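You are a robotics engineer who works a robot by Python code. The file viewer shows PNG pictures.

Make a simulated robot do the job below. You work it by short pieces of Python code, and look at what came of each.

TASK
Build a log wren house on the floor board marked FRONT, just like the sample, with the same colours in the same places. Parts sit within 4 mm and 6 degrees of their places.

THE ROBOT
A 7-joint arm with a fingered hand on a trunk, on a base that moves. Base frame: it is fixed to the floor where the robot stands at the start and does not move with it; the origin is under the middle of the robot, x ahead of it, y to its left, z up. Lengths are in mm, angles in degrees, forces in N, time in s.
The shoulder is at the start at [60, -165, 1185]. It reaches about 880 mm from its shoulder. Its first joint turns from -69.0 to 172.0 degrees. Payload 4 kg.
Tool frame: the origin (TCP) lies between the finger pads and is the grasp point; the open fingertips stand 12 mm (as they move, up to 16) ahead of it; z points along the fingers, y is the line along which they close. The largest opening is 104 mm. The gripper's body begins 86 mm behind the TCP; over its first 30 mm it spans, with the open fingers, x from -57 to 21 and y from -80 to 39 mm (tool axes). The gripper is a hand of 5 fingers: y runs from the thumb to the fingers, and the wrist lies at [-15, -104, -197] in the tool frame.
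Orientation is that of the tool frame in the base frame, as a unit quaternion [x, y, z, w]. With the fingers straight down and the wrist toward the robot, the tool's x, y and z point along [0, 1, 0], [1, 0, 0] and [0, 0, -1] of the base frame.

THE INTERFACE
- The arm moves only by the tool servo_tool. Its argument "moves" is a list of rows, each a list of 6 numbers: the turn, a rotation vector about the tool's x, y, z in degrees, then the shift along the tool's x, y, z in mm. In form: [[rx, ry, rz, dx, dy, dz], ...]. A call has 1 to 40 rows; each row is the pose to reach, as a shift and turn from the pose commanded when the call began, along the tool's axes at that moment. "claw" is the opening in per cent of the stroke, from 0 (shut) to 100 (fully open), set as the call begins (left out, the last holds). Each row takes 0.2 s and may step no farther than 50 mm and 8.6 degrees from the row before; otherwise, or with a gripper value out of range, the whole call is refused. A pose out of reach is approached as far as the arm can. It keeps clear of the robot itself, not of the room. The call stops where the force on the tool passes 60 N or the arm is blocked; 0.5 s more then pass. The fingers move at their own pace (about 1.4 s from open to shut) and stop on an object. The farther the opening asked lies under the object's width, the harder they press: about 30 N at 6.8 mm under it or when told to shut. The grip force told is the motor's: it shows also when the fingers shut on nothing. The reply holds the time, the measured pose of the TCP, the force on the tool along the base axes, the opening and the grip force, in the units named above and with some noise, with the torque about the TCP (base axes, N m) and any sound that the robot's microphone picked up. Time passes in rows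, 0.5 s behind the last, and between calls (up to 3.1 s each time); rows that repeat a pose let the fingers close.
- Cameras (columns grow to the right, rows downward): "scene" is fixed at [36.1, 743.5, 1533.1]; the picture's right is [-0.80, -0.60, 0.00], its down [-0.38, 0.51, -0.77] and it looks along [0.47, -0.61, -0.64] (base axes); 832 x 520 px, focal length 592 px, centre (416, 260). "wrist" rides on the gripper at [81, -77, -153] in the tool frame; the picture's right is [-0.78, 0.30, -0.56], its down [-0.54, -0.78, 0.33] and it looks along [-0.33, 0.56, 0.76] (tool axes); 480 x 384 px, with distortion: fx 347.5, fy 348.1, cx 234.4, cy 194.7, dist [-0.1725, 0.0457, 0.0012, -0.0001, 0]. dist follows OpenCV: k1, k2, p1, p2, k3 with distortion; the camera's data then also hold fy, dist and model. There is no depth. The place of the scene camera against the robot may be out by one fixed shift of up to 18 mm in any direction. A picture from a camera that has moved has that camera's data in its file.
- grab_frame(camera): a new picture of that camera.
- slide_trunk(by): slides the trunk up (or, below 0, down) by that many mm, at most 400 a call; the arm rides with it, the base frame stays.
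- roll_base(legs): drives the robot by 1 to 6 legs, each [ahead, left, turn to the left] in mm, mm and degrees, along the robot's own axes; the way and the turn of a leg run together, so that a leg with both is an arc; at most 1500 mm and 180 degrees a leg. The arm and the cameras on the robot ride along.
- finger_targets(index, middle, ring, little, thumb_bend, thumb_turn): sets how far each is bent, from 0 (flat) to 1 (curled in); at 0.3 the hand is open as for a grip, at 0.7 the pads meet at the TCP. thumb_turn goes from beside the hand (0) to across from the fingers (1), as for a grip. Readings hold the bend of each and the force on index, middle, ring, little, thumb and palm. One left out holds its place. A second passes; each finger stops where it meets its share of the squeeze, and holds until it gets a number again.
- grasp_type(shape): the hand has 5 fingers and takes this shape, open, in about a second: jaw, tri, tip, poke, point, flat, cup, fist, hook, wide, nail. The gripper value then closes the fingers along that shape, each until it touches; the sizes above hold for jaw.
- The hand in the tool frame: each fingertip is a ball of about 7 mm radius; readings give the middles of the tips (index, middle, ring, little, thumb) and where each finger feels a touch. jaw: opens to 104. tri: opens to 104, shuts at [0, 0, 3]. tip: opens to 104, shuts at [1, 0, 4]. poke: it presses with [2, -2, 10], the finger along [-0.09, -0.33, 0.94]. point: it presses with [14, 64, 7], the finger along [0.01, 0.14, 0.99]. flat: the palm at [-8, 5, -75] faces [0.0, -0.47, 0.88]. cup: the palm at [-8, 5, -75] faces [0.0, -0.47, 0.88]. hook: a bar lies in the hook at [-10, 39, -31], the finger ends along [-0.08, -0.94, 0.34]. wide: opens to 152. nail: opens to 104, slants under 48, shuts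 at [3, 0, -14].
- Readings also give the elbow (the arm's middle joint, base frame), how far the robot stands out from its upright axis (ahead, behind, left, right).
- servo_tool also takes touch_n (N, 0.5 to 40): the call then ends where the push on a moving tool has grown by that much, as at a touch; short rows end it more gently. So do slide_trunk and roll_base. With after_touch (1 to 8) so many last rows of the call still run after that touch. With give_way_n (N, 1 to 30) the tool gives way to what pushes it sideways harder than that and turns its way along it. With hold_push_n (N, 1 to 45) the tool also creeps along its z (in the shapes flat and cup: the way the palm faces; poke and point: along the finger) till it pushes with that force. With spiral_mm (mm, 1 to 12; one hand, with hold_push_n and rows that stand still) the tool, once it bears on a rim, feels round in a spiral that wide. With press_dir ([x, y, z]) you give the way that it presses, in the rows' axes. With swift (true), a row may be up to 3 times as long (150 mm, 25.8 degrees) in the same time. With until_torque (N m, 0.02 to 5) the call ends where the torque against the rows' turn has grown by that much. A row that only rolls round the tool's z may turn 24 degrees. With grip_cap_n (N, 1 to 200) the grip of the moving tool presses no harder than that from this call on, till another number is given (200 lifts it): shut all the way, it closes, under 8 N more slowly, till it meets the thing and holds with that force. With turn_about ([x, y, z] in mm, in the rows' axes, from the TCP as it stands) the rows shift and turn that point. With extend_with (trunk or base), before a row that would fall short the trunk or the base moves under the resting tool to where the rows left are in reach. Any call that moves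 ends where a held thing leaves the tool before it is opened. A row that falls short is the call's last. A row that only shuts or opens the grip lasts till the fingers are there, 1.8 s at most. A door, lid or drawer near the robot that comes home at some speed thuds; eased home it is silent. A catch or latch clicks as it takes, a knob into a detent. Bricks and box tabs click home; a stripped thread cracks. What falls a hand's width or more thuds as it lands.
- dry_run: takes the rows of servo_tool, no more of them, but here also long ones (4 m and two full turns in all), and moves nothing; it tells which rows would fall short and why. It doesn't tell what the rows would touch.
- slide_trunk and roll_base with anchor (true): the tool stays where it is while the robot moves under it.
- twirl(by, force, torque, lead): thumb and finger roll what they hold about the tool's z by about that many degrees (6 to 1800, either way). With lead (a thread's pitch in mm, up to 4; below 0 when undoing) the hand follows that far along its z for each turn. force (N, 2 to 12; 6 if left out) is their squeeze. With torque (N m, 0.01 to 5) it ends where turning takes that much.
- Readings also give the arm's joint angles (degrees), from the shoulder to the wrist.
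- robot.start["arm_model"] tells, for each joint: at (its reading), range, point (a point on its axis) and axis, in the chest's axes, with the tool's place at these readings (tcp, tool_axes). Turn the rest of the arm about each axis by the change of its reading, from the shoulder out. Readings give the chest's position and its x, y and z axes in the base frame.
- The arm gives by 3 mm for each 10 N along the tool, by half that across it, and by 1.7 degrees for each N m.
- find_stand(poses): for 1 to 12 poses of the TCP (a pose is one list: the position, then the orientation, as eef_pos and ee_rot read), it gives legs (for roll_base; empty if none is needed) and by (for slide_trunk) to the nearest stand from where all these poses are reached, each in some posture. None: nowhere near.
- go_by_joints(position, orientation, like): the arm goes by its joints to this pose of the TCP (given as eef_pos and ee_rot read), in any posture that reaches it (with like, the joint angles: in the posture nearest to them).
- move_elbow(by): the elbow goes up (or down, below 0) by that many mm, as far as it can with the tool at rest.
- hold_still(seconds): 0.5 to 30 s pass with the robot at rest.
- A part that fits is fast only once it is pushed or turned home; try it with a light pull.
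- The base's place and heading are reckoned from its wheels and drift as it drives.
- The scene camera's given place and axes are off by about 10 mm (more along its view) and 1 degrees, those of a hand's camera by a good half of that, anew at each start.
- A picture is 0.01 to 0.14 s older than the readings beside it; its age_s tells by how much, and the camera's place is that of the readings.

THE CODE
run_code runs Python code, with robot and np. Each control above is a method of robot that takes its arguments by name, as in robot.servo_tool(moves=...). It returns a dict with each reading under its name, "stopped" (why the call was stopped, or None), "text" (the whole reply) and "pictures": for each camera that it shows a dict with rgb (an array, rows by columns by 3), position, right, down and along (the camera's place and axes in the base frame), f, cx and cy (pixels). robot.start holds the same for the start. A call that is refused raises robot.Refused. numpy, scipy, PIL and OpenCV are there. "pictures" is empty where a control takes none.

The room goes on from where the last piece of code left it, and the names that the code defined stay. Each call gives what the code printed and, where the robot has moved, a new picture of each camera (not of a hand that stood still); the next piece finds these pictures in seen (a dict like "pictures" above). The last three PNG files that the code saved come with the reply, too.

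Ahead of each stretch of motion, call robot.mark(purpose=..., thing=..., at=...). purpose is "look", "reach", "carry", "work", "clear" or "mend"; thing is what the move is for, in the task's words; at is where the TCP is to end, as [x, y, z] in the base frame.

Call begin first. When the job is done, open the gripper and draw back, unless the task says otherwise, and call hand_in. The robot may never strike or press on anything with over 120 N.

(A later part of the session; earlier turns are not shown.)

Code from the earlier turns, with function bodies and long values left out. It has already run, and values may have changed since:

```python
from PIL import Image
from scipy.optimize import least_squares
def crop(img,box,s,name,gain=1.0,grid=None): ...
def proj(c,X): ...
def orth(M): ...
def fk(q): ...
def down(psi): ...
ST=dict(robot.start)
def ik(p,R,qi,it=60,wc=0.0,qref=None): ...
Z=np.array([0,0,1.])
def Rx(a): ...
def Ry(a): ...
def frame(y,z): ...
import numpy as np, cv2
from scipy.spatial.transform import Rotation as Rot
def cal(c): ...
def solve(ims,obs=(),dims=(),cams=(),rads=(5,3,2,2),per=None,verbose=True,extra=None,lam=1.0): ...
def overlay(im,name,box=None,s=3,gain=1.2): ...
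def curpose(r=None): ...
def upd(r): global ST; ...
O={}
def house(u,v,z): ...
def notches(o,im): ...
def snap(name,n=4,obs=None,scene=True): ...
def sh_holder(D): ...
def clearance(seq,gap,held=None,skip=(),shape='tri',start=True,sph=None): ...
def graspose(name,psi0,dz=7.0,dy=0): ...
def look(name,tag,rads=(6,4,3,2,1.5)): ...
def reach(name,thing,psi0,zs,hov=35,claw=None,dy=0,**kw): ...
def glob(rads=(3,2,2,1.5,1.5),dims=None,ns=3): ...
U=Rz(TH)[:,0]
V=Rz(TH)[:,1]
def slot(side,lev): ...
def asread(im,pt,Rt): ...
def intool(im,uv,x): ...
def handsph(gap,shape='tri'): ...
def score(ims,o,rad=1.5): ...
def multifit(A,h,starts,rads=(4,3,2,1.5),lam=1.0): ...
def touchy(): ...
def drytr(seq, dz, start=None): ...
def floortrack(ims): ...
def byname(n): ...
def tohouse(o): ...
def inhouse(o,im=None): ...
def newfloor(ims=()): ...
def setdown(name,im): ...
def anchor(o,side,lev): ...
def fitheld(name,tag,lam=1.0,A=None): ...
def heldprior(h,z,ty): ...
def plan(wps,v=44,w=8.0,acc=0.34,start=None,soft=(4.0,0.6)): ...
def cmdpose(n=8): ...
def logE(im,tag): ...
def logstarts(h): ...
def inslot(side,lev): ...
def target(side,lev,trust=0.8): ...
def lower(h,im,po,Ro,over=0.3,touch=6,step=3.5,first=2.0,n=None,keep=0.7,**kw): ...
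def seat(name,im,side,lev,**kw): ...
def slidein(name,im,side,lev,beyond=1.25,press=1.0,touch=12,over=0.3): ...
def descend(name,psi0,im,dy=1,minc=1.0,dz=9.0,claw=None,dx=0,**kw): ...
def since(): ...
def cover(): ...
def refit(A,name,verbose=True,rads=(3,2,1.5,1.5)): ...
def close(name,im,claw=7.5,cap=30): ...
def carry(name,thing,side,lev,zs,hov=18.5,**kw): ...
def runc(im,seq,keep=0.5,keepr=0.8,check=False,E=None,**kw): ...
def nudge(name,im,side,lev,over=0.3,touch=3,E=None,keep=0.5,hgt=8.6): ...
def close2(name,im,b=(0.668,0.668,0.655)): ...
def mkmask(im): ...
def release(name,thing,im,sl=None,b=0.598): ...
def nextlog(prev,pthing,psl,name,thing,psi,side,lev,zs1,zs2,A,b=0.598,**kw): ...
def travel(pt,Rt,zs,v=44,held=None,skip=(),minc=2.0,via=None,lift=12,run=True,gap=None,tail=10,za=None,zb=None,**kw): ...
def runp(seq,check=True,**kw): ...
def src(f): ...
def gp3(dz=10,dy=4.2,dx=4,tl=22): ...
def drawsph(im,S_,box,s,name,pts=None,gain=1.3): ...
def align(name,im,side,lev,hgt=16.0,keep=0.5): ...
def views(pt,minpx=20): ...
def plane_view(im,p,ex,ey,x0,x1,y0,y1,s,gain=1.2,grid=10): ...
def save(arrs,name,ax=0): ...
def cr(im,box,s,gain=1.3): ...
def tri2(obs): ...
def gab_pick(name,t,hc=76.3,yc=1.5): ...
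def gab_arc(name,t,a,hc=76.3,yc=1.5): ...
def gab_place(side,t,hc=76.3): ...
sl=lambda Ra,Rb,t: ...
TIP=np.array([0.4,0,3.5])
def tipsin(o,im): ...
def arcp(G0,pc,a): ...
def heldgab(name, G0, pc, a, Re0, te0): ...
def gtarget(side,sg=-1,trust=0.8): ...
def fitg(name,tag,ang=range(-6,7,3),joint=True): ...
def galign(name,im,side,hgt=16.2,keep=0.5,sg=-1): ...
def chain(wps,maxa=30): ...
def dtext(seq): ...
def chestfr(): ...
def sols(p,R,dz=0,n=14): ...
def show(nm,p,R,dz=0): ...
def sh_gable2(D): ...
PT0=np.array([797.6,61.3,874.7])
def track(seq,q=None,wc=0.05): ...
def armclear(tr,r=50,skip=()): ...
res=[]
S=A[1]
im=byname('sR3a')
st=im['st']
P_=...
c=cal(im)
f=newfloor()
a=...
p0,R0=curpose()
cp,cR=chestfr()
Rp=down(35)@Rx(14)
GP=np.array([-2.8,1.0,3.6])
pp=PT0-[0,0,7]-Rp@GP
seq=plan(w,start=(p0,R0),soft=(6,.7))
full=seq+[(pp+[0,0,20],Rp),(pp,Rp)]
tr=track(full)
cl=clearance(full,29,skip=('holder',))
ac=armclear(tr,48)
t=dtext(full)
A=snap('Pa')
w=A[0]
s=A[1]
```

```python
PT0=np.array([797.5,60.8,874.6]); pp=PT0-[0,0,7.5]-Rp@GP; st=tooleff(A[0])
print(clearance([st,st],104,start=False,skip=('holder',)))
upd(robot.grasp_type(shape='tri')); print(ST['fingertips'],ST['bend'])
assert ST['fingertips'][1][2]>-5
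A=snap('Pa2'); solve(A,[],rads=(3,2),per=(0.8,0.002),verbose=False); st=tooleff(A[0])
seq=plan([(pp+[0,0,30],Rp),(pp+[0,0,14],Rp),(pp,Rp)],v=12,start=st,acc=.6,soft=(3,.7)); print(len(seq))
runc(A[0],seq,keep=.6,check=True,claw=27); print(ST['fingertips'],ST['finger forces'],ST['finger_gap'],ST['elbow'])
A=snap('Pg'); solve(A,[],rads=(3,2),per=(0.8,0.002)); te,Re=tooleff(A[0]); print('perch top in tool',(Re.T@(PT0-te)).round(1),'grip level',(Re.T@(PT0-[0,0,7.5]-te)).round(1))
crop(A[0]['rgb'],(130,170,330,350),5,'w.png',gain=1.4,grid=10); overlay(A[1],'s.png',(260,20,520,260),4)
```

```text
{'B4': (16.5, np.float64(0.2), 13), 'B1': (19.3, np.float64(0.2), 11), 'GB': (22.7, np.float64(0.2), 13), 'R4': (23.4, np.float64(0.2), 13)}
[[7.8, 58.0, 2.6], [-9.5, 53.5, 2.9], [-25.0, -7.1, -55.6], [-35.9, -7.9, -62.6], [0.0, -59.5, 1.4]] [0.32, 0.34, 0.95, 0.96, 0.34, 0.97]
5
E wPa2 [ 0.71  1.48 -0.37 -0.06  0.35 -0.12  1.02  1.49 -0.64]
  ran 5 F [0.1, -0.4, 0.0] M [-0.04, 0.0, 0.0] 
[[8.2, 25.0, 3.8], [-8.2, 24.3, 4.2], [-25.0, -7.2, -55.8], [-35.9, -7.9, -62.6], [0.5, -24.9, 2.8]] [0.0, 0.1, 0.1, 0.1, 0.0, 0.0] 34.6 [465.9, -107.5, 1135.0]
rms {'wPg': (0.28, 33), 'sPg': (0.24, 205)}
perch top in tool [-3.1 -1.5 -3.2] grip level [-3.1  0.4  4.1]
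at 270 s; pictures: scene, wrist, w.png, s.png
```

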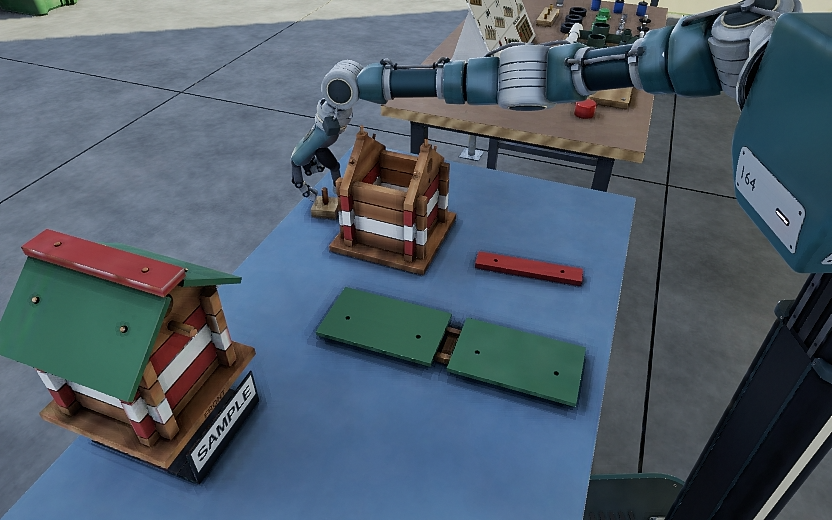

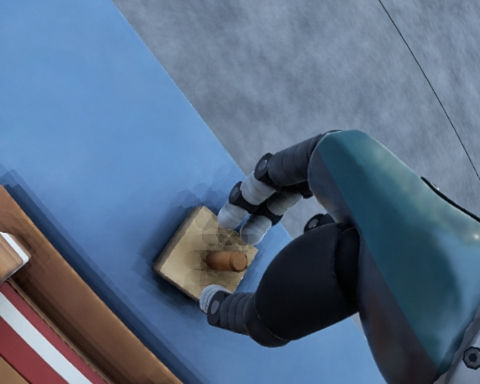

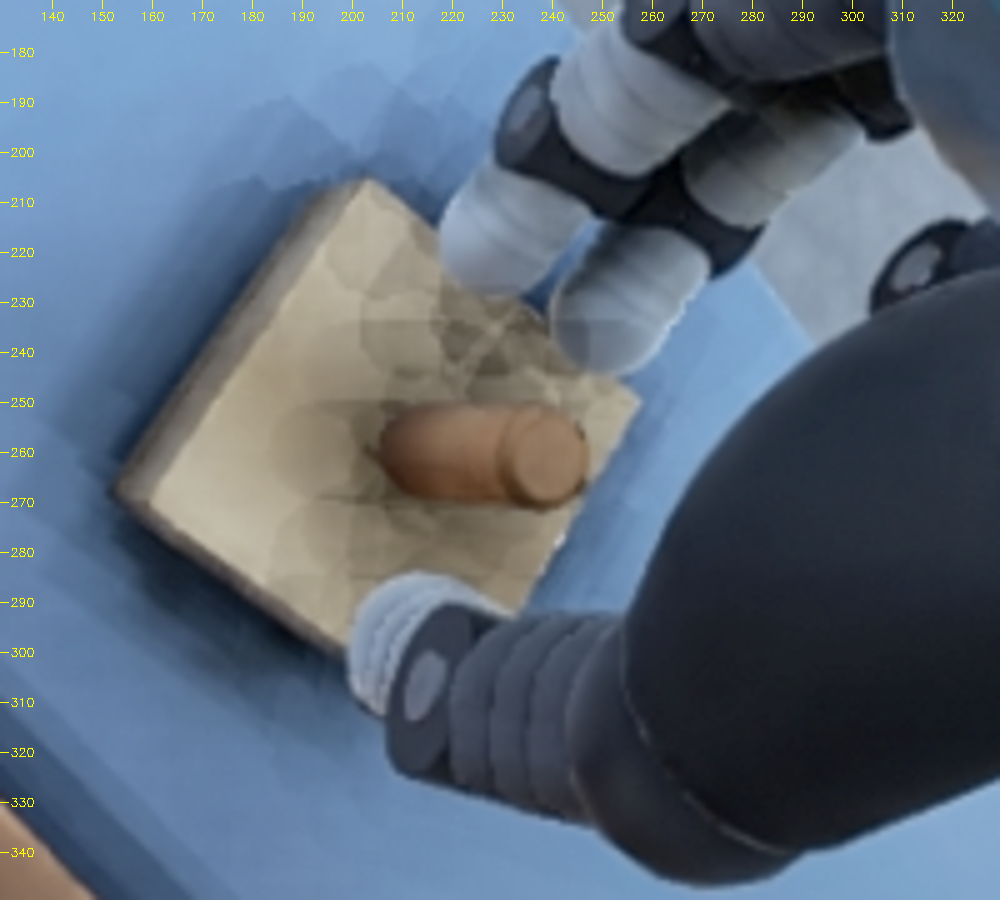

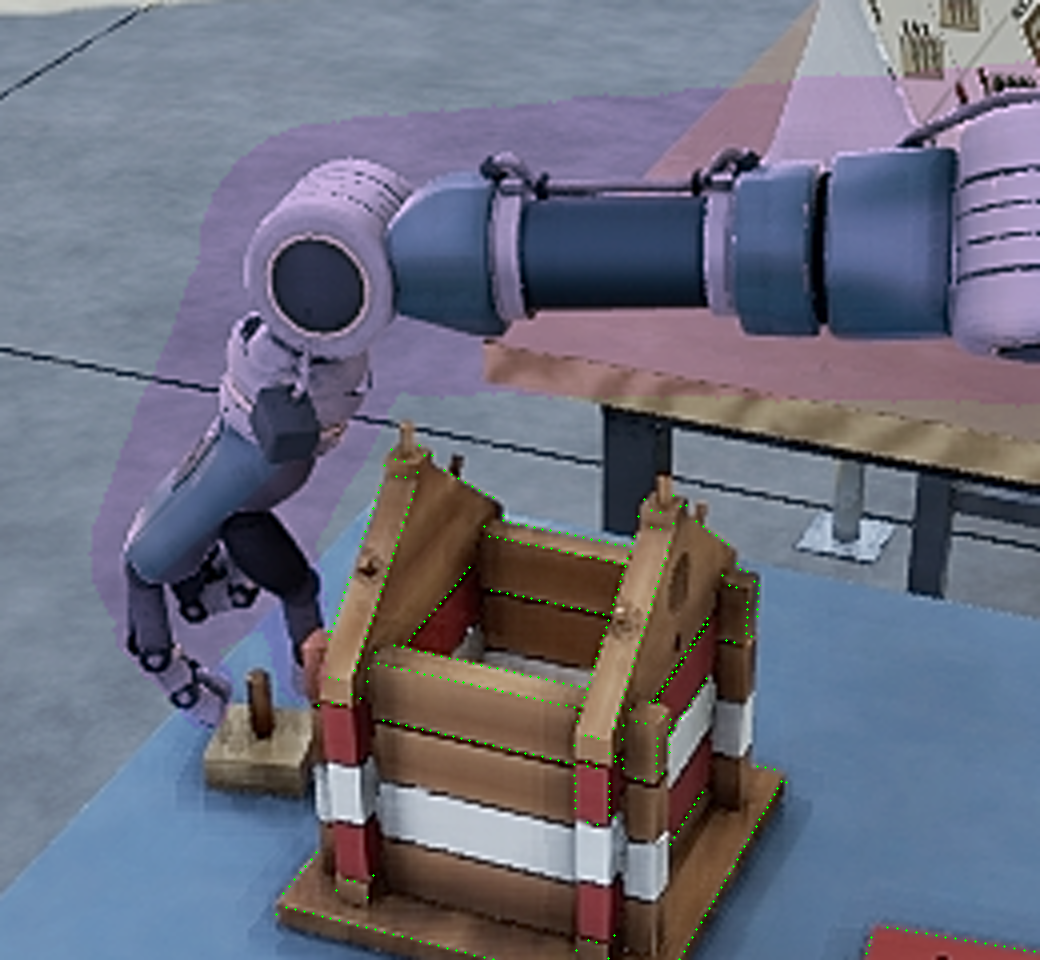

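```python
d=Re.T@(-2.0*Z); upd(robot.servo_tool(moves=[[0,0,0]+(d+[0,-0.4,0]).tolist()]))
upd(robot.finger_targets(index=0.688,middle=0.688,thumb_bend=0.676))
print(ST['fingertips'],ST['finger forces'],ST['bend'],ST.get('touch'),ST['ft_force'],ST['finger_gap'])
A=snap('Pc'); solve(A,[],rads=(3,2),per=(0.8,0.002))
crop(A[0]['rgb'],(130,170,330,350),5,'w.png',gain=1.4,grid=10); crop(A[1]['rgb'],(280,140,360,230),10,'s.png',gain=1.4,grid=10)
```

```text
[[7.2, 13.9, 4.2], [-11.0, 10.6, 4.4], [-25.7, -6.9, -55.1], [-35.9, -7.9, -62.6], [0.8, -11.5, 3.4]] [0.1, 0.2, 0.1, 0.0, 0.2, 0.1] [0.65, 0.67, 0.95, 0.96, 0.66, 1.0] None [-0.5, 0.6, -0.2] 11.5
rms {'wPc': (0.65, 31), 'sPc': (0.24, 206)}
at 272 s; pictures: scene, wrist, w.png, s.png
```

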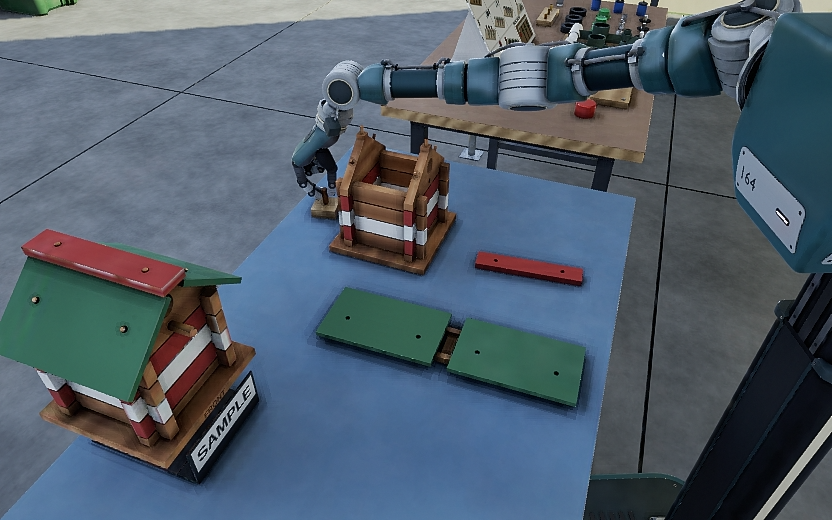

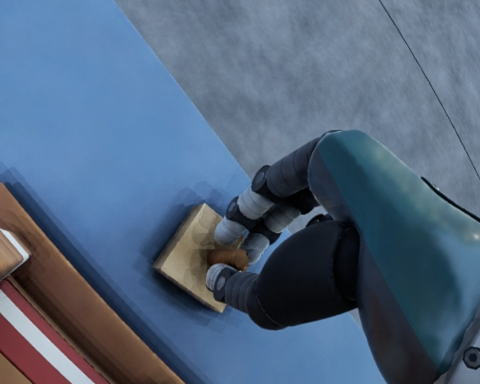

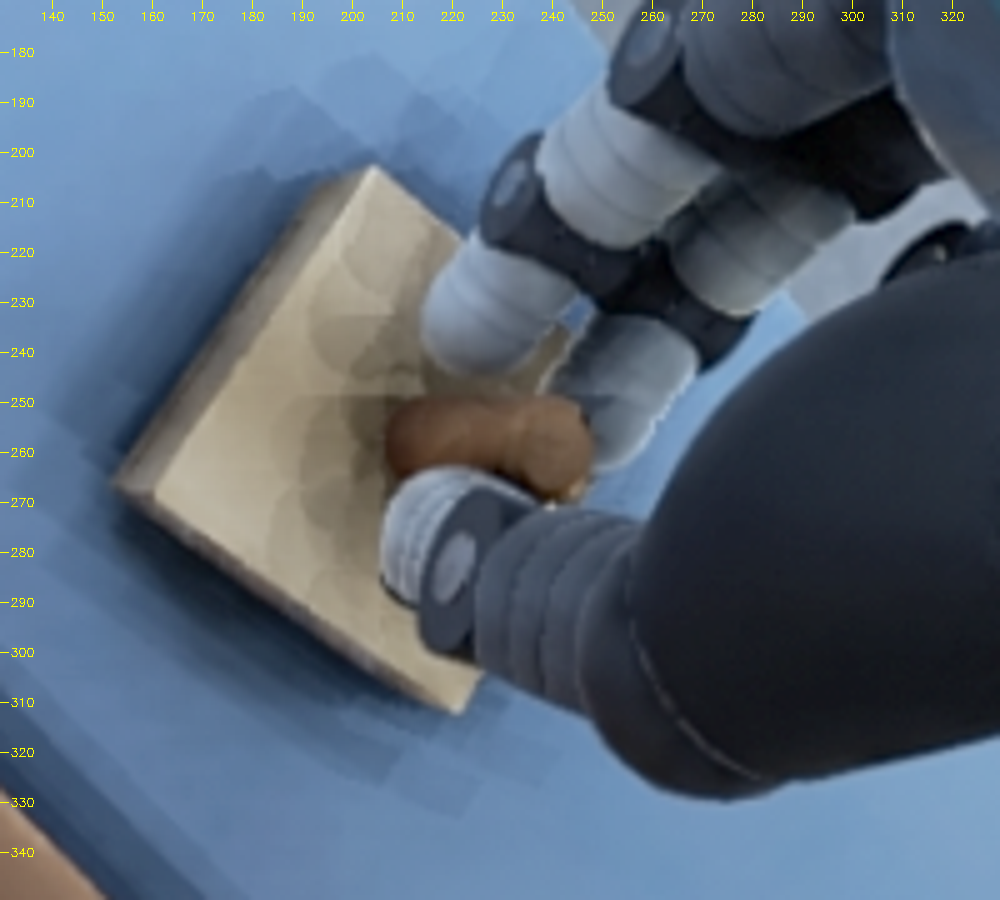

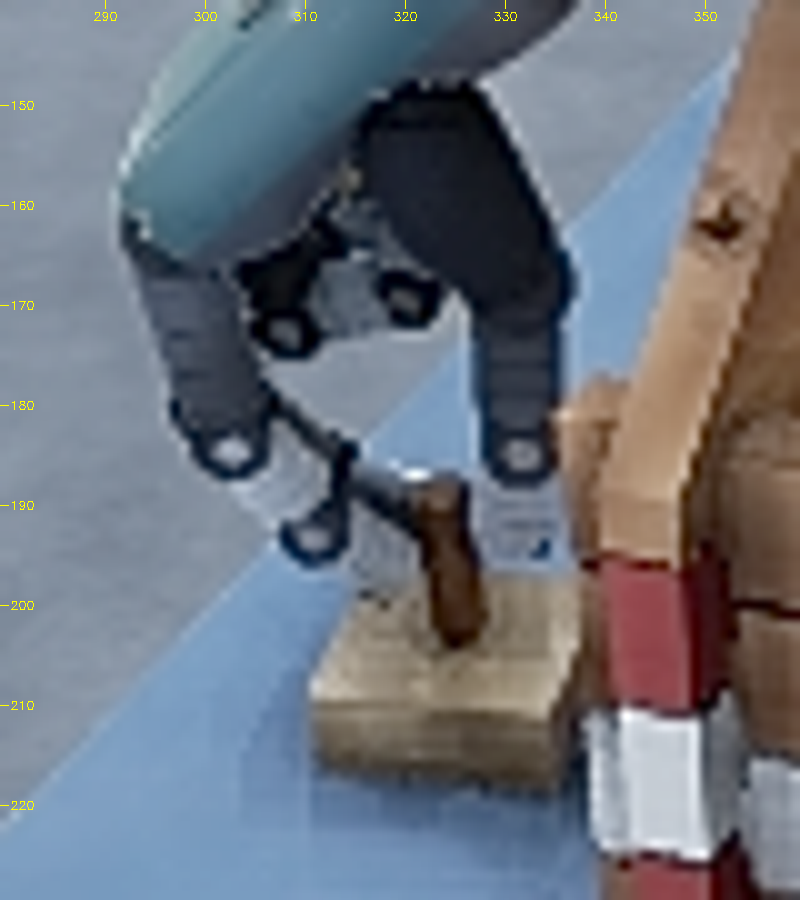

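```python
upd(robot.finger_targets(index=0.695,middle=0.695,thumb_bend=0.678))
print(ST['fingertips'],ST['finger forces'],ST['bend'],ST.get('touch'),ST['ft_force'],ST['finger_gap'])
A=snap('Pc2'); solve(A,[],rads=(3,2),per=(0.8,0.002))
crop(A[0]['rgb'],(130,170,330,350),5,'w.png',gain=1.4,grid=10); crop(A[1]['rgb'],(280,140,360,230),10,'s.png',gain=1.4,grid=10)
```

```text
[[6.8, 9.3, 5.5], [-11.9, 11.7, 4.5], [-25.7, -6.9, -55.1], [-35.9, -7.9, -62.6], [0.1, -10.1, 2.9]] [0.9, 1.1, 0.0, 0.0, 1.4, 0.0] [0.67, 0.67, 0.95, 0.96, 0.68, 1.0] [[1.9, 5.9, 6.6], [-7.7, 5.8, 5.0], None, None, [-2.0, -3.8, 2.4]] [0.9, -0.4, -0.1] 5.3
rms {'wPc2': (0.65, 32), 'sPc2': (0.24, 206)}
at 273 s; pictures: scene, wrist, w.png, s.png
```

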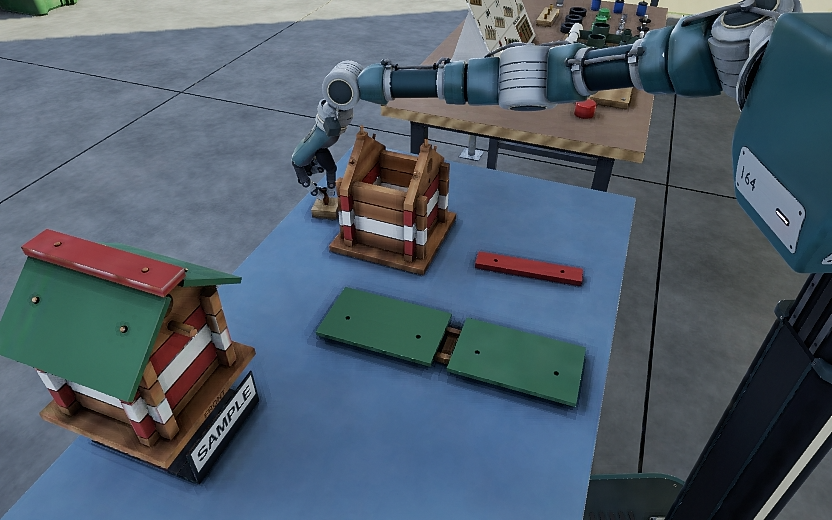

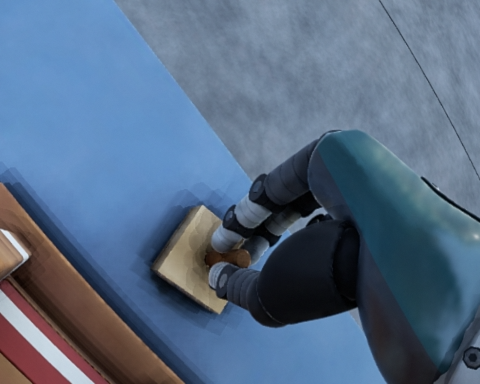

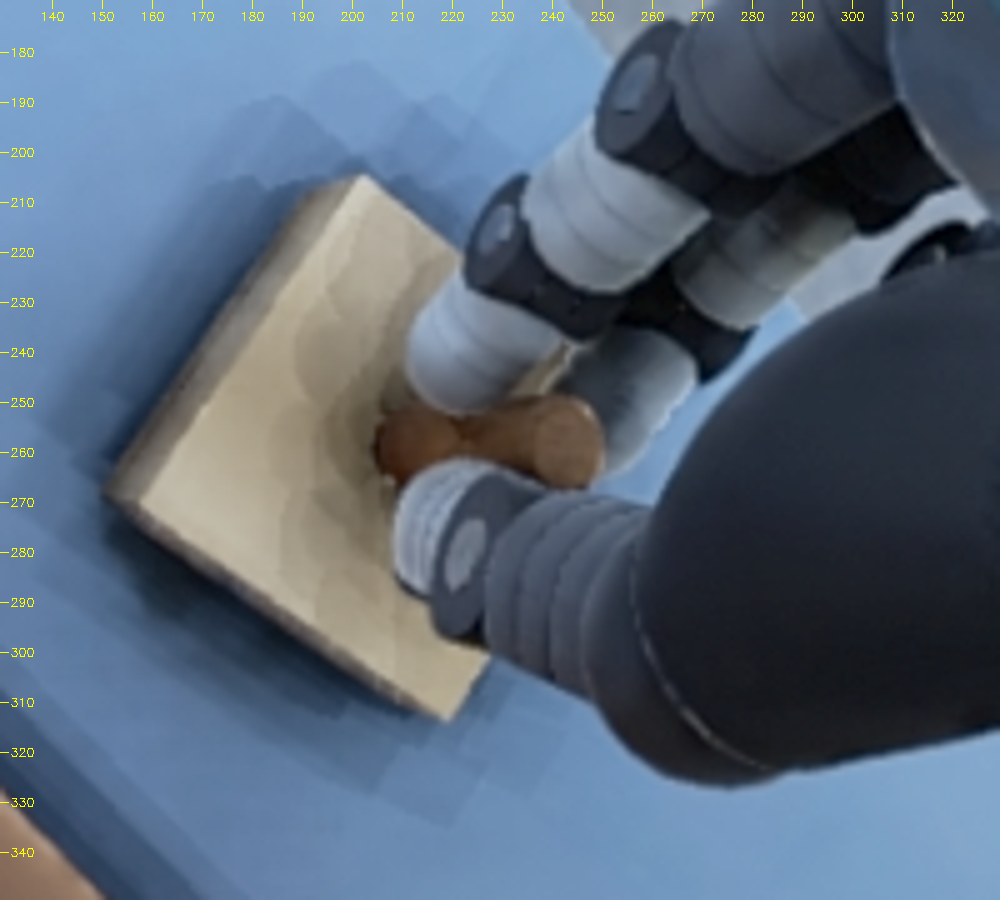

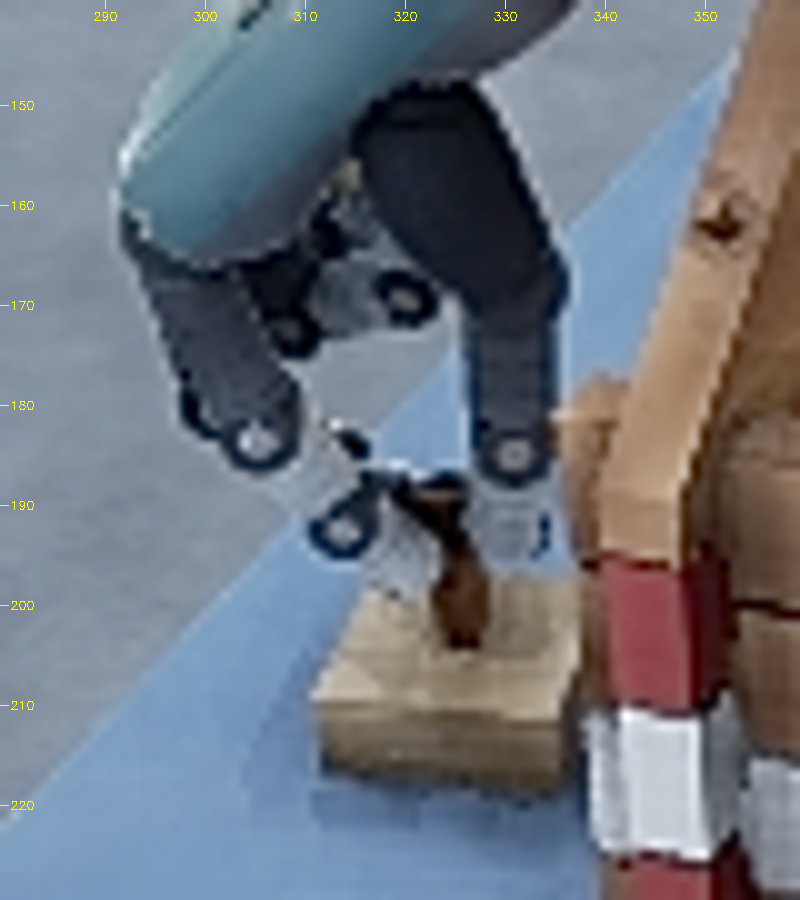

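```python
p0,R0=curpose(); cp,cR=chestfr()
DT=np.array([0,np.sin(np.radians(10)),np.cos(np.radians(10))]); GP=np.array([-3,1.5,4.5])
def holepos():
    p,R=O['GF'].pose(); n=R[:,1]*np.sign(R[:,1]@U); return p+12.5*R[:,2]-8*n,n
def alignR(d,n,roll):
    Rb=Rot.from_rotvec(n*roll,degrees=True).as_matrix()@frame(np.cross(Z,n),n)
    ax=np.cross(d,[0,0,1]); Q=Rot.from_rotvec(ax/np.linalg.norm(ax)*np.arccos(d[2])).as_matrix(); return Rb@Q
H,n=holepos(); print(H,n)
sph=np.vstack([handsph(12)]+[np.r_[GP+DT*t,6] for t in (10,20,30,38)])
for roll in (0,-20,-40):
    Rt=alignR(DT,n,roll); pt=H-n*(42+22)-Rt@GP
    w=[(p0+[0,0,30],R0),(p0+[0,0,110]+5*U,R0),(house(140,-40,245),sl(R0,Rt,.15)),(house(0,-60,255),sl(R0,Rt,.45)),(house(-150,-40,205),sl(R0,Rt,.8)),(pt-n*25+[0,0,12],Rt),(pt,Rt)]
    seq=plan(w,start=(p0,R0),soft=(4,.6),acc=.3); full=seq+[(pt+n*38,Rt)]
    tr=track(full); print(roll,len(seq),{k:v[:3] for k,v in clearance(full[:-1],12,skip=('holder',),sph=sph).items()},armclear(tr,48),tr[-1][0].round(),tr[-1][2][3].round(),dtext(full))
```

```text
[575.14  14.11 958.4 ] [ 0.96  0.29 -0.  ]
0 21 {'table': (4.9, np.float64(0.2), 31), 'GF': (20.0, np.float64(21.0), 31), 'GB': (21.7, np.float64(0.2), 24), 'R3': (23.7, np.float64(21.0), 31)} (15.4, 'GB', 0) [ 25.  84. -89. 121. -77. -67.  51.] [ 384. -332. 1213.] would fall short: row 14, 15 (row 14: joint 4 at its end (1 is at the shoulder); short by 8.0 mm and 2.0 degrees; another posture of the arm reaches the last pose; with extend_with the robot looks for a place from which the rows are in reach)
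-20 22 {'table': (4.9, np.float64(0.2), 31), 'GF': (20.0, np.float64(22.0), 31), 'GB': (21.7, np.float64(0.2), 24), 'R3': (23.7, np.float64(22.0), 31)} (15.4, 'GB', 0) [ 24.  86. -85. 125. -67. -60.  27.] [ 382. -336. 1224.] would fall short: row 15, 16, 17, 18 (row 15: joint 4 at its end (1 is at the shoulder); short by 27.0 mm and 8.0 degrees; another posture of the arm reaches the last pose; with extend_with the robot looks for a place from which the rows are in reach)
-40 23 {'table': (5.0, np.float64(0.2), 31), 'GF': (20.0, np.float64(23.0), 31), 'GB': (21.7, np.float64(0.2), 24), 'R3': (23.7, np.float64(23.0), 31)} (15.4, 'GB', 0) [ 23.  87. -81. 129. -52. -57.  -1.] [ 382. -337. 1226.] would fall short: row 15, 16, 17, 18, 19, 20 (row 15: joint 4 at its end (1 is at the shoulder); short by 10.0 mm and 3.0 degrees; another posture of the arm reaches the last pose; with extend_with the robot looks for a place from which the rows are in reach)
at 273 s; pictures: scene, wrist
```

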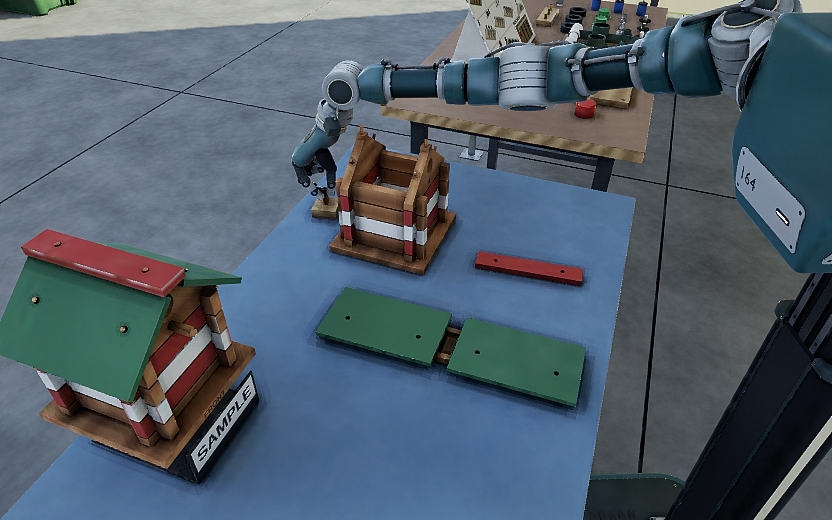

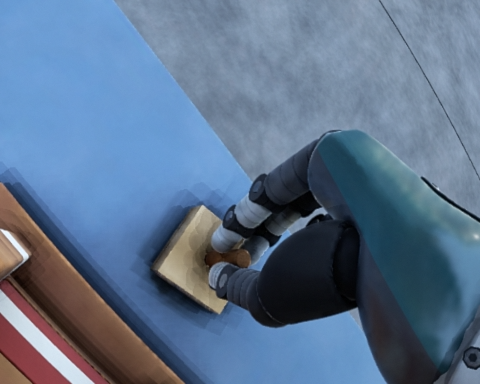

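```python
best=None
for roll in (0,-12):
  for vv,zz in ((-90,225),(-115,200),(-135,180)):
    Rt=alignR(DT,n,roll); pt=H-n*(42+20)-Rt@GP
    w=[(p0+[0,0,30],R0),(p0+[0,0,105]+5*U,R0),(house(135,-70,zz+15),sl(R0,Rt,.22)),(house(0,vv,zz),sl(R0,Rt,.55)),(house(-150,vv*.75,zz-45),sl(R0,Rt,.9)),(pt-n*20-8*V+[0,0,4],Rt),(pt,Rt)]
    seq=plan(w,start=(p0,R0),soft=(4,.6),acc=.3); full=seq+[(pt+n*36,Rt)]
    tr=track(full); print(roll,vv,len(seq),{k:v[:2] for k,v in clearance(seq[1:],12,skip=('holder',),sph=sph,start=False).items()},armclear(tr,48),max(t[0][3] for t in tr).round(),dtext(full)[:120])
```

```text
0 -90 21 {'GF': (18.0, np.float64(19.0)), 'R3': (22.0, np.float64(19.0)), 'table': (27.5, np.float64(19.0)), 'cap': (30.2, np.float64(19.0))} (15.4, 'GB', 0) 137.0 every row is in reach
0 -115 21 {'GF': (15.4, np.float64(13.8)), 'B4': (20.0, np.float64(14.5)), 'R3': (22.0, np.float64(19.0)), 'table': (27.5, np.float64(19.0))} (15.4, 'GB', 0) 132.0 every row is in reach
0 -135 21 {'GF': (11.8, np.float64(13.5)), 'B4': (14.5, np.float64(14.5)), 'R3': (22.0, np.float64(19.0)), 'GB': (27.3, np.float64(6.8))} (15.4, 'GB', 0) 128.0 every row is in reach
-12 -90 21 {'GF': (18.0, np.float64(19.0)), 'R3': (22.0, np.float64(19.0)), 'B4': (31.6, np.float64(15.5)), 'GB': (32.8, np.float64(0.2))} (15.4, 'GB', 0) 138.0 every row is in reach
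-12 -115 21 {'GF': (15.0, np.float64(11.0)), 'B4': (20.1, np.float64(14.5)), 'R3': (22.0, np.float64(19.0)), 'GB': (32.6, np.float64(0.2))} (15.4, 'GB', 0) 134.0 every row is in reach
-12 -135 21 {'GF': (14.1, np.float64(13.8)), 'B4': (15.1, np.float64(14.5)), 'R3': (22.0, np.float64(19.0)), 'GB': (25.4, np.float64(6.8))} (15.4, 'GB', 0) 130.0 every row is in reach
at 273 s; pictures: scene, wrist
```

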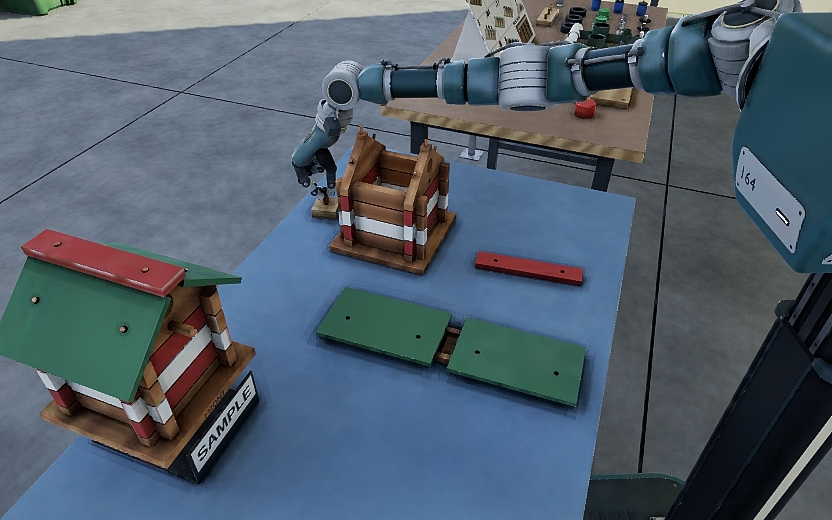

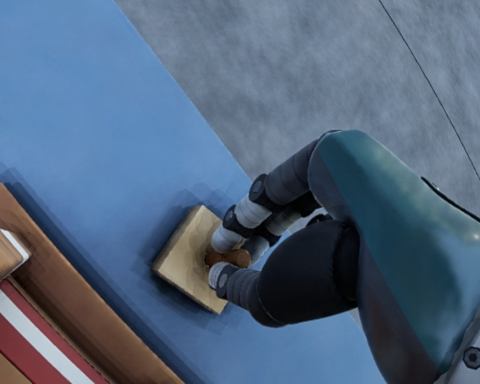

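```python
robot.mark(purpose='carry',thing='perch',at=(H-n*30).tolist())
te,Re=tooleff(A[0])
rows=[[0,0,0]+(Re.T@(Z*z+U*z*0.03)).tolist() for z in (1.5,4,8,13,19,26)]
upd(robot.servo_tool(moves=rows)); print(ST['fingertips'],ST['finger forces'],ST['bend'],ST.get('touch'),ST['ft_force'])
A=snap('Pl',n=8); solve(A,[],rads=(3,2),per=(0.8,0.002))
crop(A[0]['rgb'],(130,190,280,330),7,'w.png',gain=1.4,grid=10); crop(A[1]['rgb'],(280,140,360,230),10,'s.png',gain=1.4,grid=10)
```

```text
[[6.8, 8.2, 5.0], [-11.9, 11.7, 4.5], [-25.7, -6.9, -55.1], [-35.9, -7.9, -62.6], [-0.1, -10.0, 1.9]] [0.9, 1.2, 0.0, 0.0, 1.1, 0.1] [0.68, 0.66, 0.95, 0.96, 0.67, 1.0] [[0.8, 5.4, 5.0], [-7.3, 7.0, 5.4], None, None, [-1.9, -2.8, 1.9]] [-0.2, -0.2, -0.5]
rms {'wPl': (0.26, 49), 'sPl': (0.24, 207)}
at 274 s; pictures: scene, wrist, w.png, s.png
```

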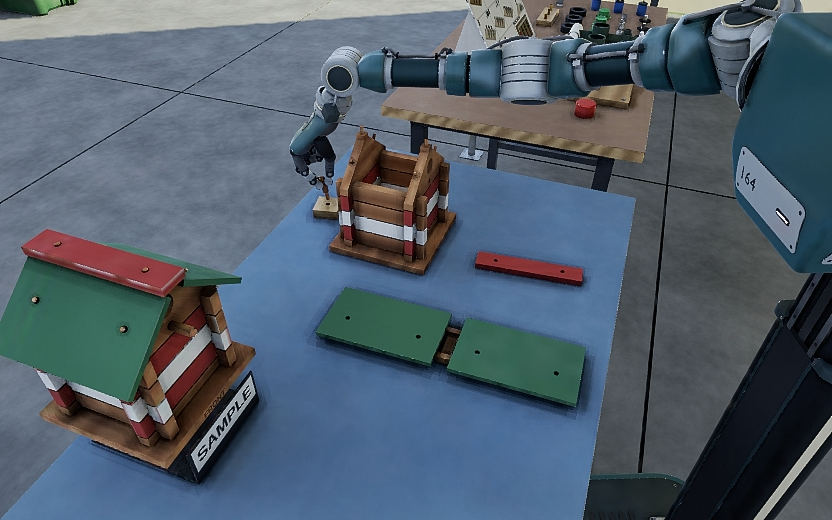

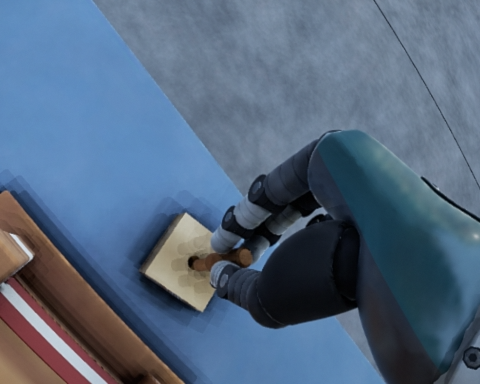

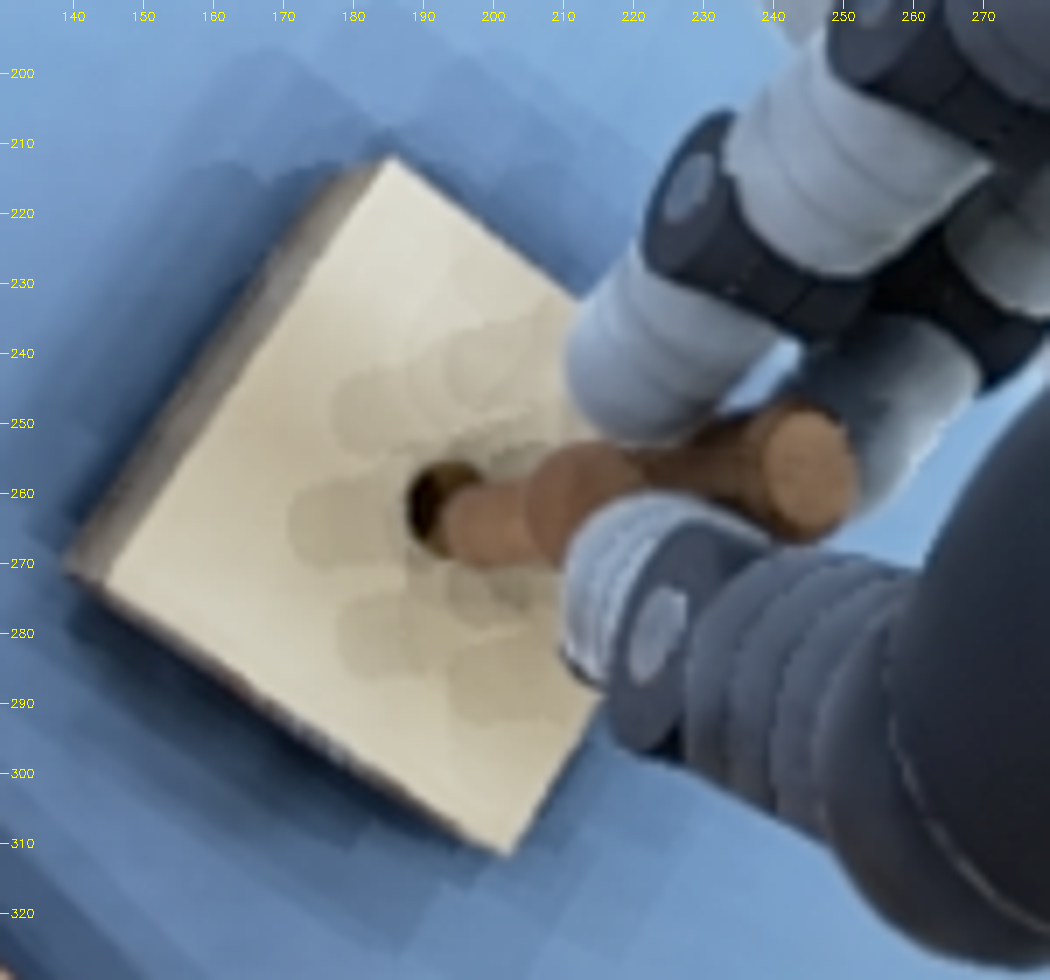

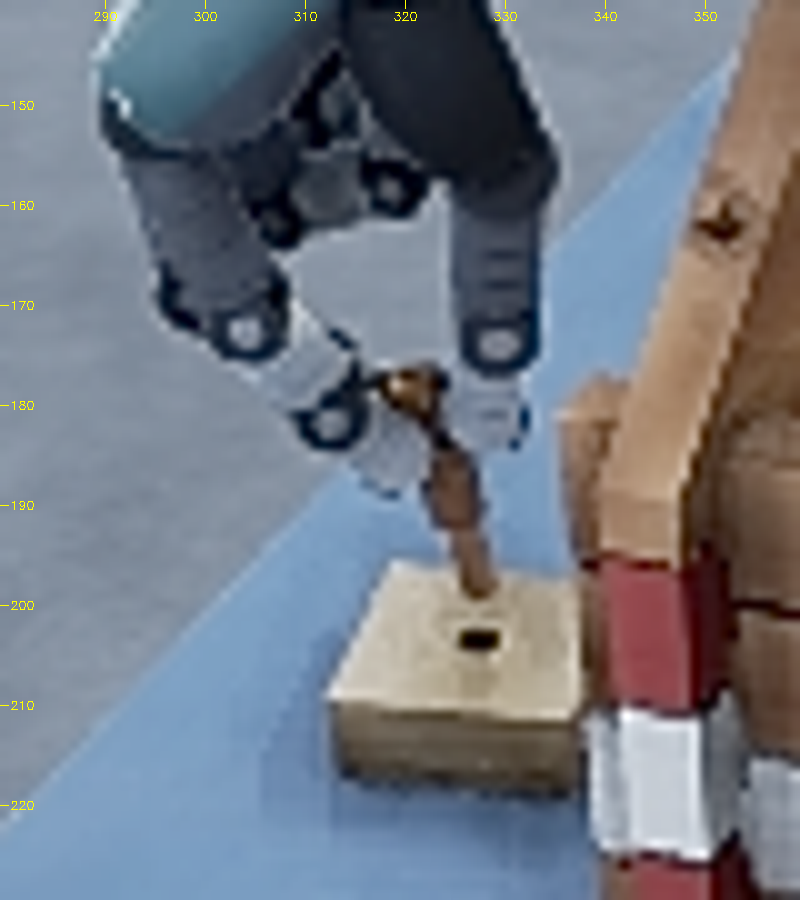

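```python
upd(robot.finger_targets(index=0.703,middle=0.703,thumb_bend=0.688)); print(ST['fingertips'],ST['finger forces'],ST['bend'],ST.get('touch'))
A=snap('Pm',n=12); solve(A,[],rads=(3,2),per=(0.8,0.002))
crop(A[0]['rgb'],(175,230,265,290),12,'w.png',gain=1.4,grid=5); crop(A[1]['rgb'],(305,165,345,210),20,'s.png',gain=1.4,grid=5)
```

```text
[[5.0, 7.4, 4.0], [-11.4, 8.9, 5.0], [-25.7, -6.9, -55.1], [-35.9, -7.9, -62.6], [-0.5, -12.1, 2.9]] [1.6, 2.0, 0.1, 0.0, 2.3, 0.1] [0.69, 0.68, 0.95, 0.96, 0.69, 1.0] [[1.0, 4.5, 5.2], [-8.5, 4.3, 4.8], None, None, [-1.6, -6.3, 3.6]]
rms {'wPm': (0.26, 50), 'sPm': (0.24, 207)}
at 275 s; pictures: scene, wrist, w.png, s.png
```

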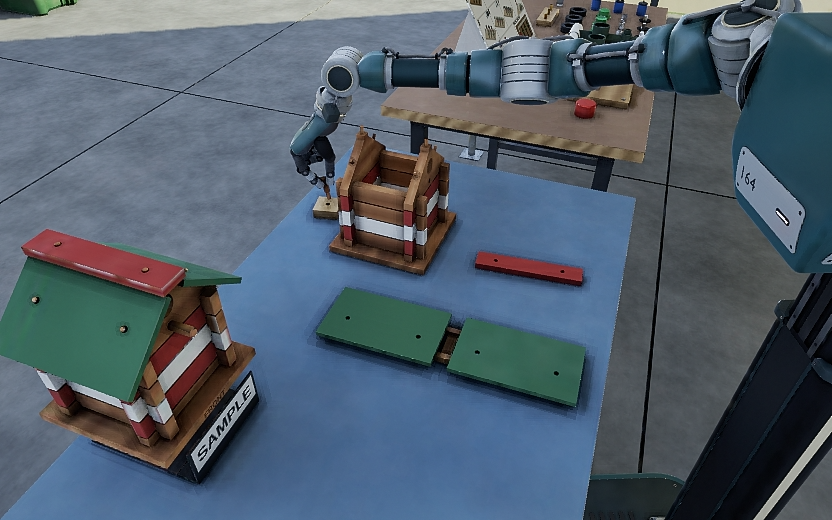

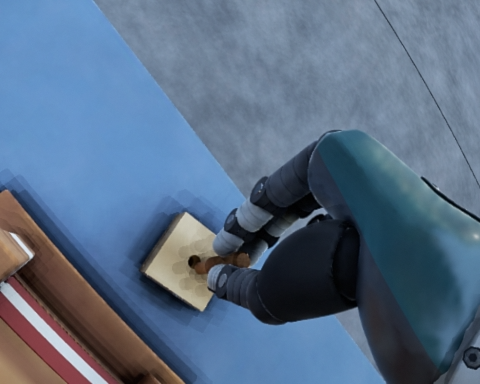

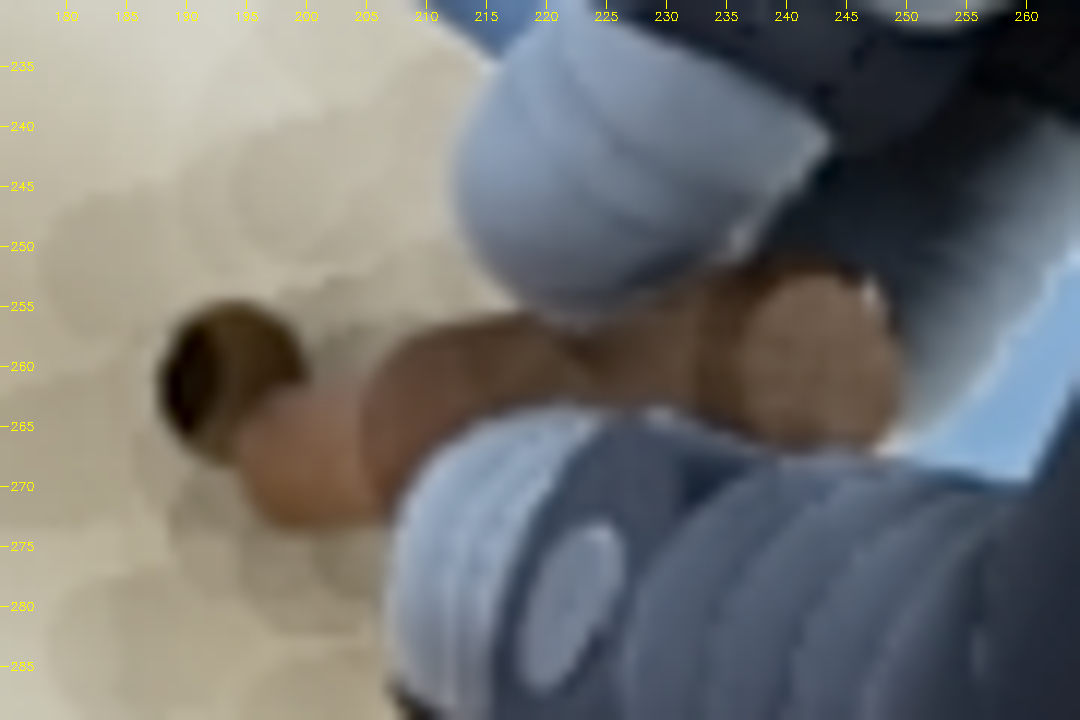

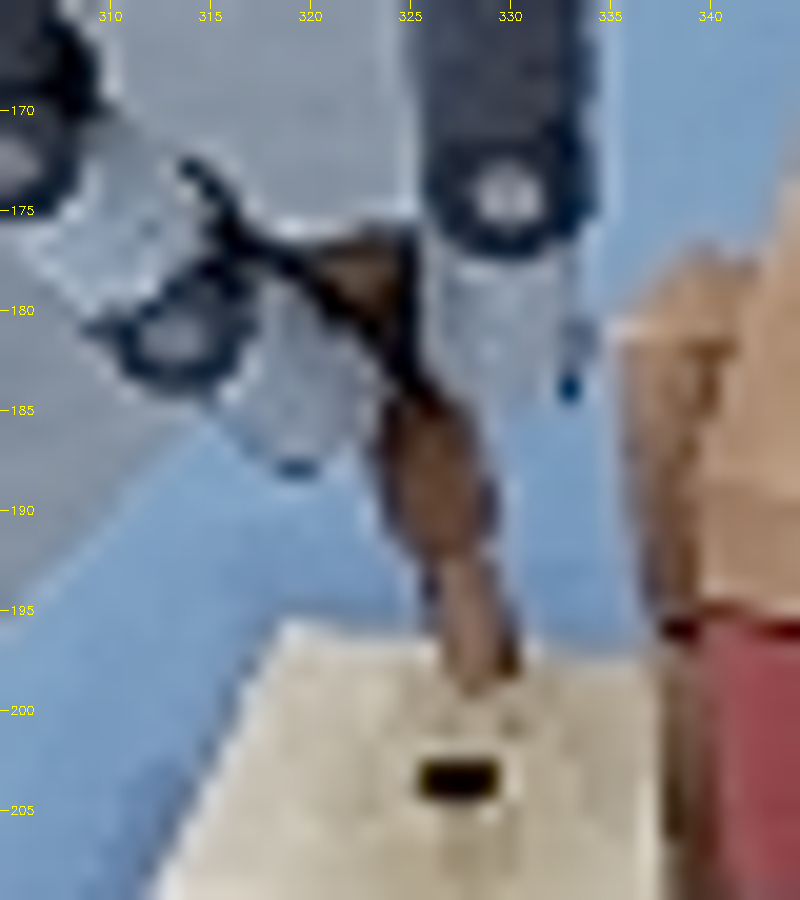

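```python
from scipy.ndimage import map_coordinates, gaussian_filter1d
def edgefind(img,uv,nn,rad):
    s=np.arange(-rad-1.5,rad+1.51,.25); tt=np.c_[-nn[:,1],nn[:,0]]; pr=0
    for o_ in(-.5,0,.5):
        X=uv[:,None,:]+s[None,:,None]*nn[:,None,:]+o_*tt[:,None,:]
        pr=pr+np.stack([map_coordinates(img[...,k].astype(float),[X[...,1],X[...,0]],order=3 if img.shape[0]<200 else 1,mode='nearest') for k in range(3)],-1)/3
    g=np.linalg.norm(gaussian_filter1d(pr,2.2,axis=1,order=1),axis=2)*4
    ok=np.abs(s)<=rad; gg=np.where(ok[None],g*np.exp(-.5*(s/(1.6*rad))**2)[None],0); i=np.clip(gg.argmax(1),1,len(s)-2); r=np.arange(len(uv))
    a,b,c=g[r,i-1],g[r,i],g[r,i+1]; den=a-2*b+c; off=np.where(den<-1e-9,.5*(a-c)/np.minimum(den,-1e-9),0)
    good=(b>=a*.999)&(b>=c*.999)&(np.abs(off)<=1.5)
    return s[i]+.25*off,np.where(good,b,0)
def basis(d):
    a=np.cross(d,[0.3,.5,.81]); a/=np.linalg.norm(a); return a,np.cross(d,a)
def circ(cn,d,r,C,n=24,half=None):
    v=cn-C; e1=np.cross(d,v); e1/=np.linalg.norm(e1); e2=np.cross(e1,d)   # e2: away from the camera, across the axis
    th=np.arange(n)/n*2*np.pi if half is None else (np.linspace(.25,np.pi-.25,n//2) if half>0 else -np.linspace(.25,np.pi-.25,n//2))
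    return cn+r*(np.cos(th)[:,None]*e1+np.sin(th)[:,None]*e2),-np.sin(th)[:,None]*e1+np.cos(th)[:,None]*e2
def sides(p,d,r,s0,s1,C,step=1.5):
    ss=np.arange(s0,s1+.01,step); e1=np.cross(d,p-C); e1/=np.linalg.norm(e1)
    return np.vstack([p+ss[:,None]*d+sg*r*e1 for sg in(1,-1)]),np.tile(d,(2*len(ss),1))
def cfit(x0,model,ims,rads=(2,1.5,1.2,1.2),prior=None,verbose=True,g0=12):
    x=np.array(x0,float)
    for rad in rads:
        dat=[]
        for im in ims:
            c=cal(im); P_,T_,vis=model(x,im); uv=proj(c,P_); t=proj(c,P_+.2*T_)-uv; t/=np.linalg.norm(t,axis=1)[:,None]; nn=np.c_[t[:,1],-t[:,0]]
            d,g=edgefind(im['rgb'],uv,nn,rad); w=np.minimum(1,g/g0)*(g>g0*.3)*vis*(0.45 if im['cam']=='scene' else 0.8); dat.append((c,uv+d[:,None]*nn,nn,w))
        def res(x): return np.concatenate([((proj(c,model(x,im)[0])-tg)*nn).sum(1)*w/.3 for im,(c,tg,nn,w) in zip(ims,dat)]+([prior(x)] if prior else []))
        s=least_squares(res,x,loss='soft_l1',x_scale='jac'); x=s.x
    sd=np.sqrt(np.diag(np.linalg.pinv(s.jac.T@s.jac)))
    if verbose: print('fit',x.round(2),'sd',sd.round(2),'n',[int((d[3]>0).sum()) for d in dat],'rms',round(float(np.sqrt(np.mean(s.fun[s.fun!=0]**2))*.3),2))
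    return x
def draw(im,P_,vis,box,s,gain=1.4):
    a=cr(im,box,s,gain)
    for (u,v),k in zip(proj(cal(im),P_),vis):
        if k: cv2.circle(a,(int((u-box[0]+.5)*s),int((v-box[1]+.5)*s)),1,(0,255,0),-1)
    return a
def fingervis(im,P_,pad=0.9):
    # hidden by the three finger ends?
    w=im.get('pair',im); te,Re=tooleff(w); C=cal(im)['position']; T=np.array(w['st']['fingertips'],float); vis=np.ones(len(P_),bool)
    for i,dv in((0,(0,.55,-.83)),(1,(0,.55,-.83)),(4,(0,-.4,-.92))):
        for k in np.arange(-1,30,2.):
            c_=te+Re@(T[i]+k*np.array(dv)); d=P_-C; L_=np.linalg.norm(d,axis=1); d/=L_[:,None]; t=d@(c_-C)
            vis&=~((np.linalg.norm(C+t[:,None]*d-c_,axis=1)<7.2+pad+.05*max(k,0))&(t<L_+2))
    return vis
def perchpose(x,im):
    te,Re=tooleff(im.get('pair',im)); d=np.array([np.tan(np.radians(x[3])),np.tan(np.radians(x[4])),1]); d/=np.linalg.norm(d); return te+Re@x[:3],Re@d
def perchmodel(x,im):
    # x: tenon tip in the tool frame, two lean angles, tenon radius, tenon length, body length
    tip,d=perchpose(x,im); C=cal(im)['position']; r2,L2,L1=x[5:8]; r1=5.45
    parts=[circ(tip-.4*d,d,r2-.15,C,half=-1),sides(tip,d,r2,-9,-1.5,C),circ(tip-(L2+.4)*d,d,r1-.15,C,half=-1),sides(tip-L2*d,d,r1,-28,-2,C,2.5),circ(tip-(L2+L1)*d,d,4.4,C)]
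    P_=np.vstack([a for a,b in parts]); T_=np.vstack([b for a,b in parts]); vis=fingervis(im,P_).astype(float)
    if im['cam']=='scene': vis[-24:]=0
    return P_,T_,vis
te,Re=tooleff(A[0])
tp,_=tri2([(A[0],(199.3,267.8)),(A[1],(328.1,197.9))]); top,_=tri2([(A[0],(242.8,259.8)),(A[1],(322.3,178))]); tp=Re.T@(tp-te); top=Re.T@(top-te); print(tp,top,np.linalg.norm(tp-top))
d=tp-top; x0=np.r_[tp,np.degrees(np.arctan(d[:2]/d[2])),3.7,14,32]
def pprior(x):
    d=np.array([np.tan(np.radians(x[3])),np.tan(np.radians(x[4])),1]); g=x[:3]-d*(x[2]-4.5)
    return np.r_[(g[0]+3.0)/1.,(g[1]+0.5)/1.,(x[5]-3.8)/.4,(x[6]-14)/2,(x[7]-32)/1.5]
XP=cfit(x0,perchmodel,A,prior=pprior)
save([draw(A[0],*perchmodel(XP,A[0])[::2],(180,235,260,285),12),draw(A[1],*perchmodel(XP,A[1])[::2],(305,170,345,205),20)],'a.png')
```

```text
[-2.07  3.47 42.19] [-5.81  1.61 -2.82] 45.2041425035793
fit [-2.37  3.37 42.93  1.74  4.63  4.08 16.11 33.78] sd [0.28 0.27 0.59 0.79 0.6  0.08 0.56 0.75] n [45, 41] rms 0.17
at 275 s; pictures: a.png
```

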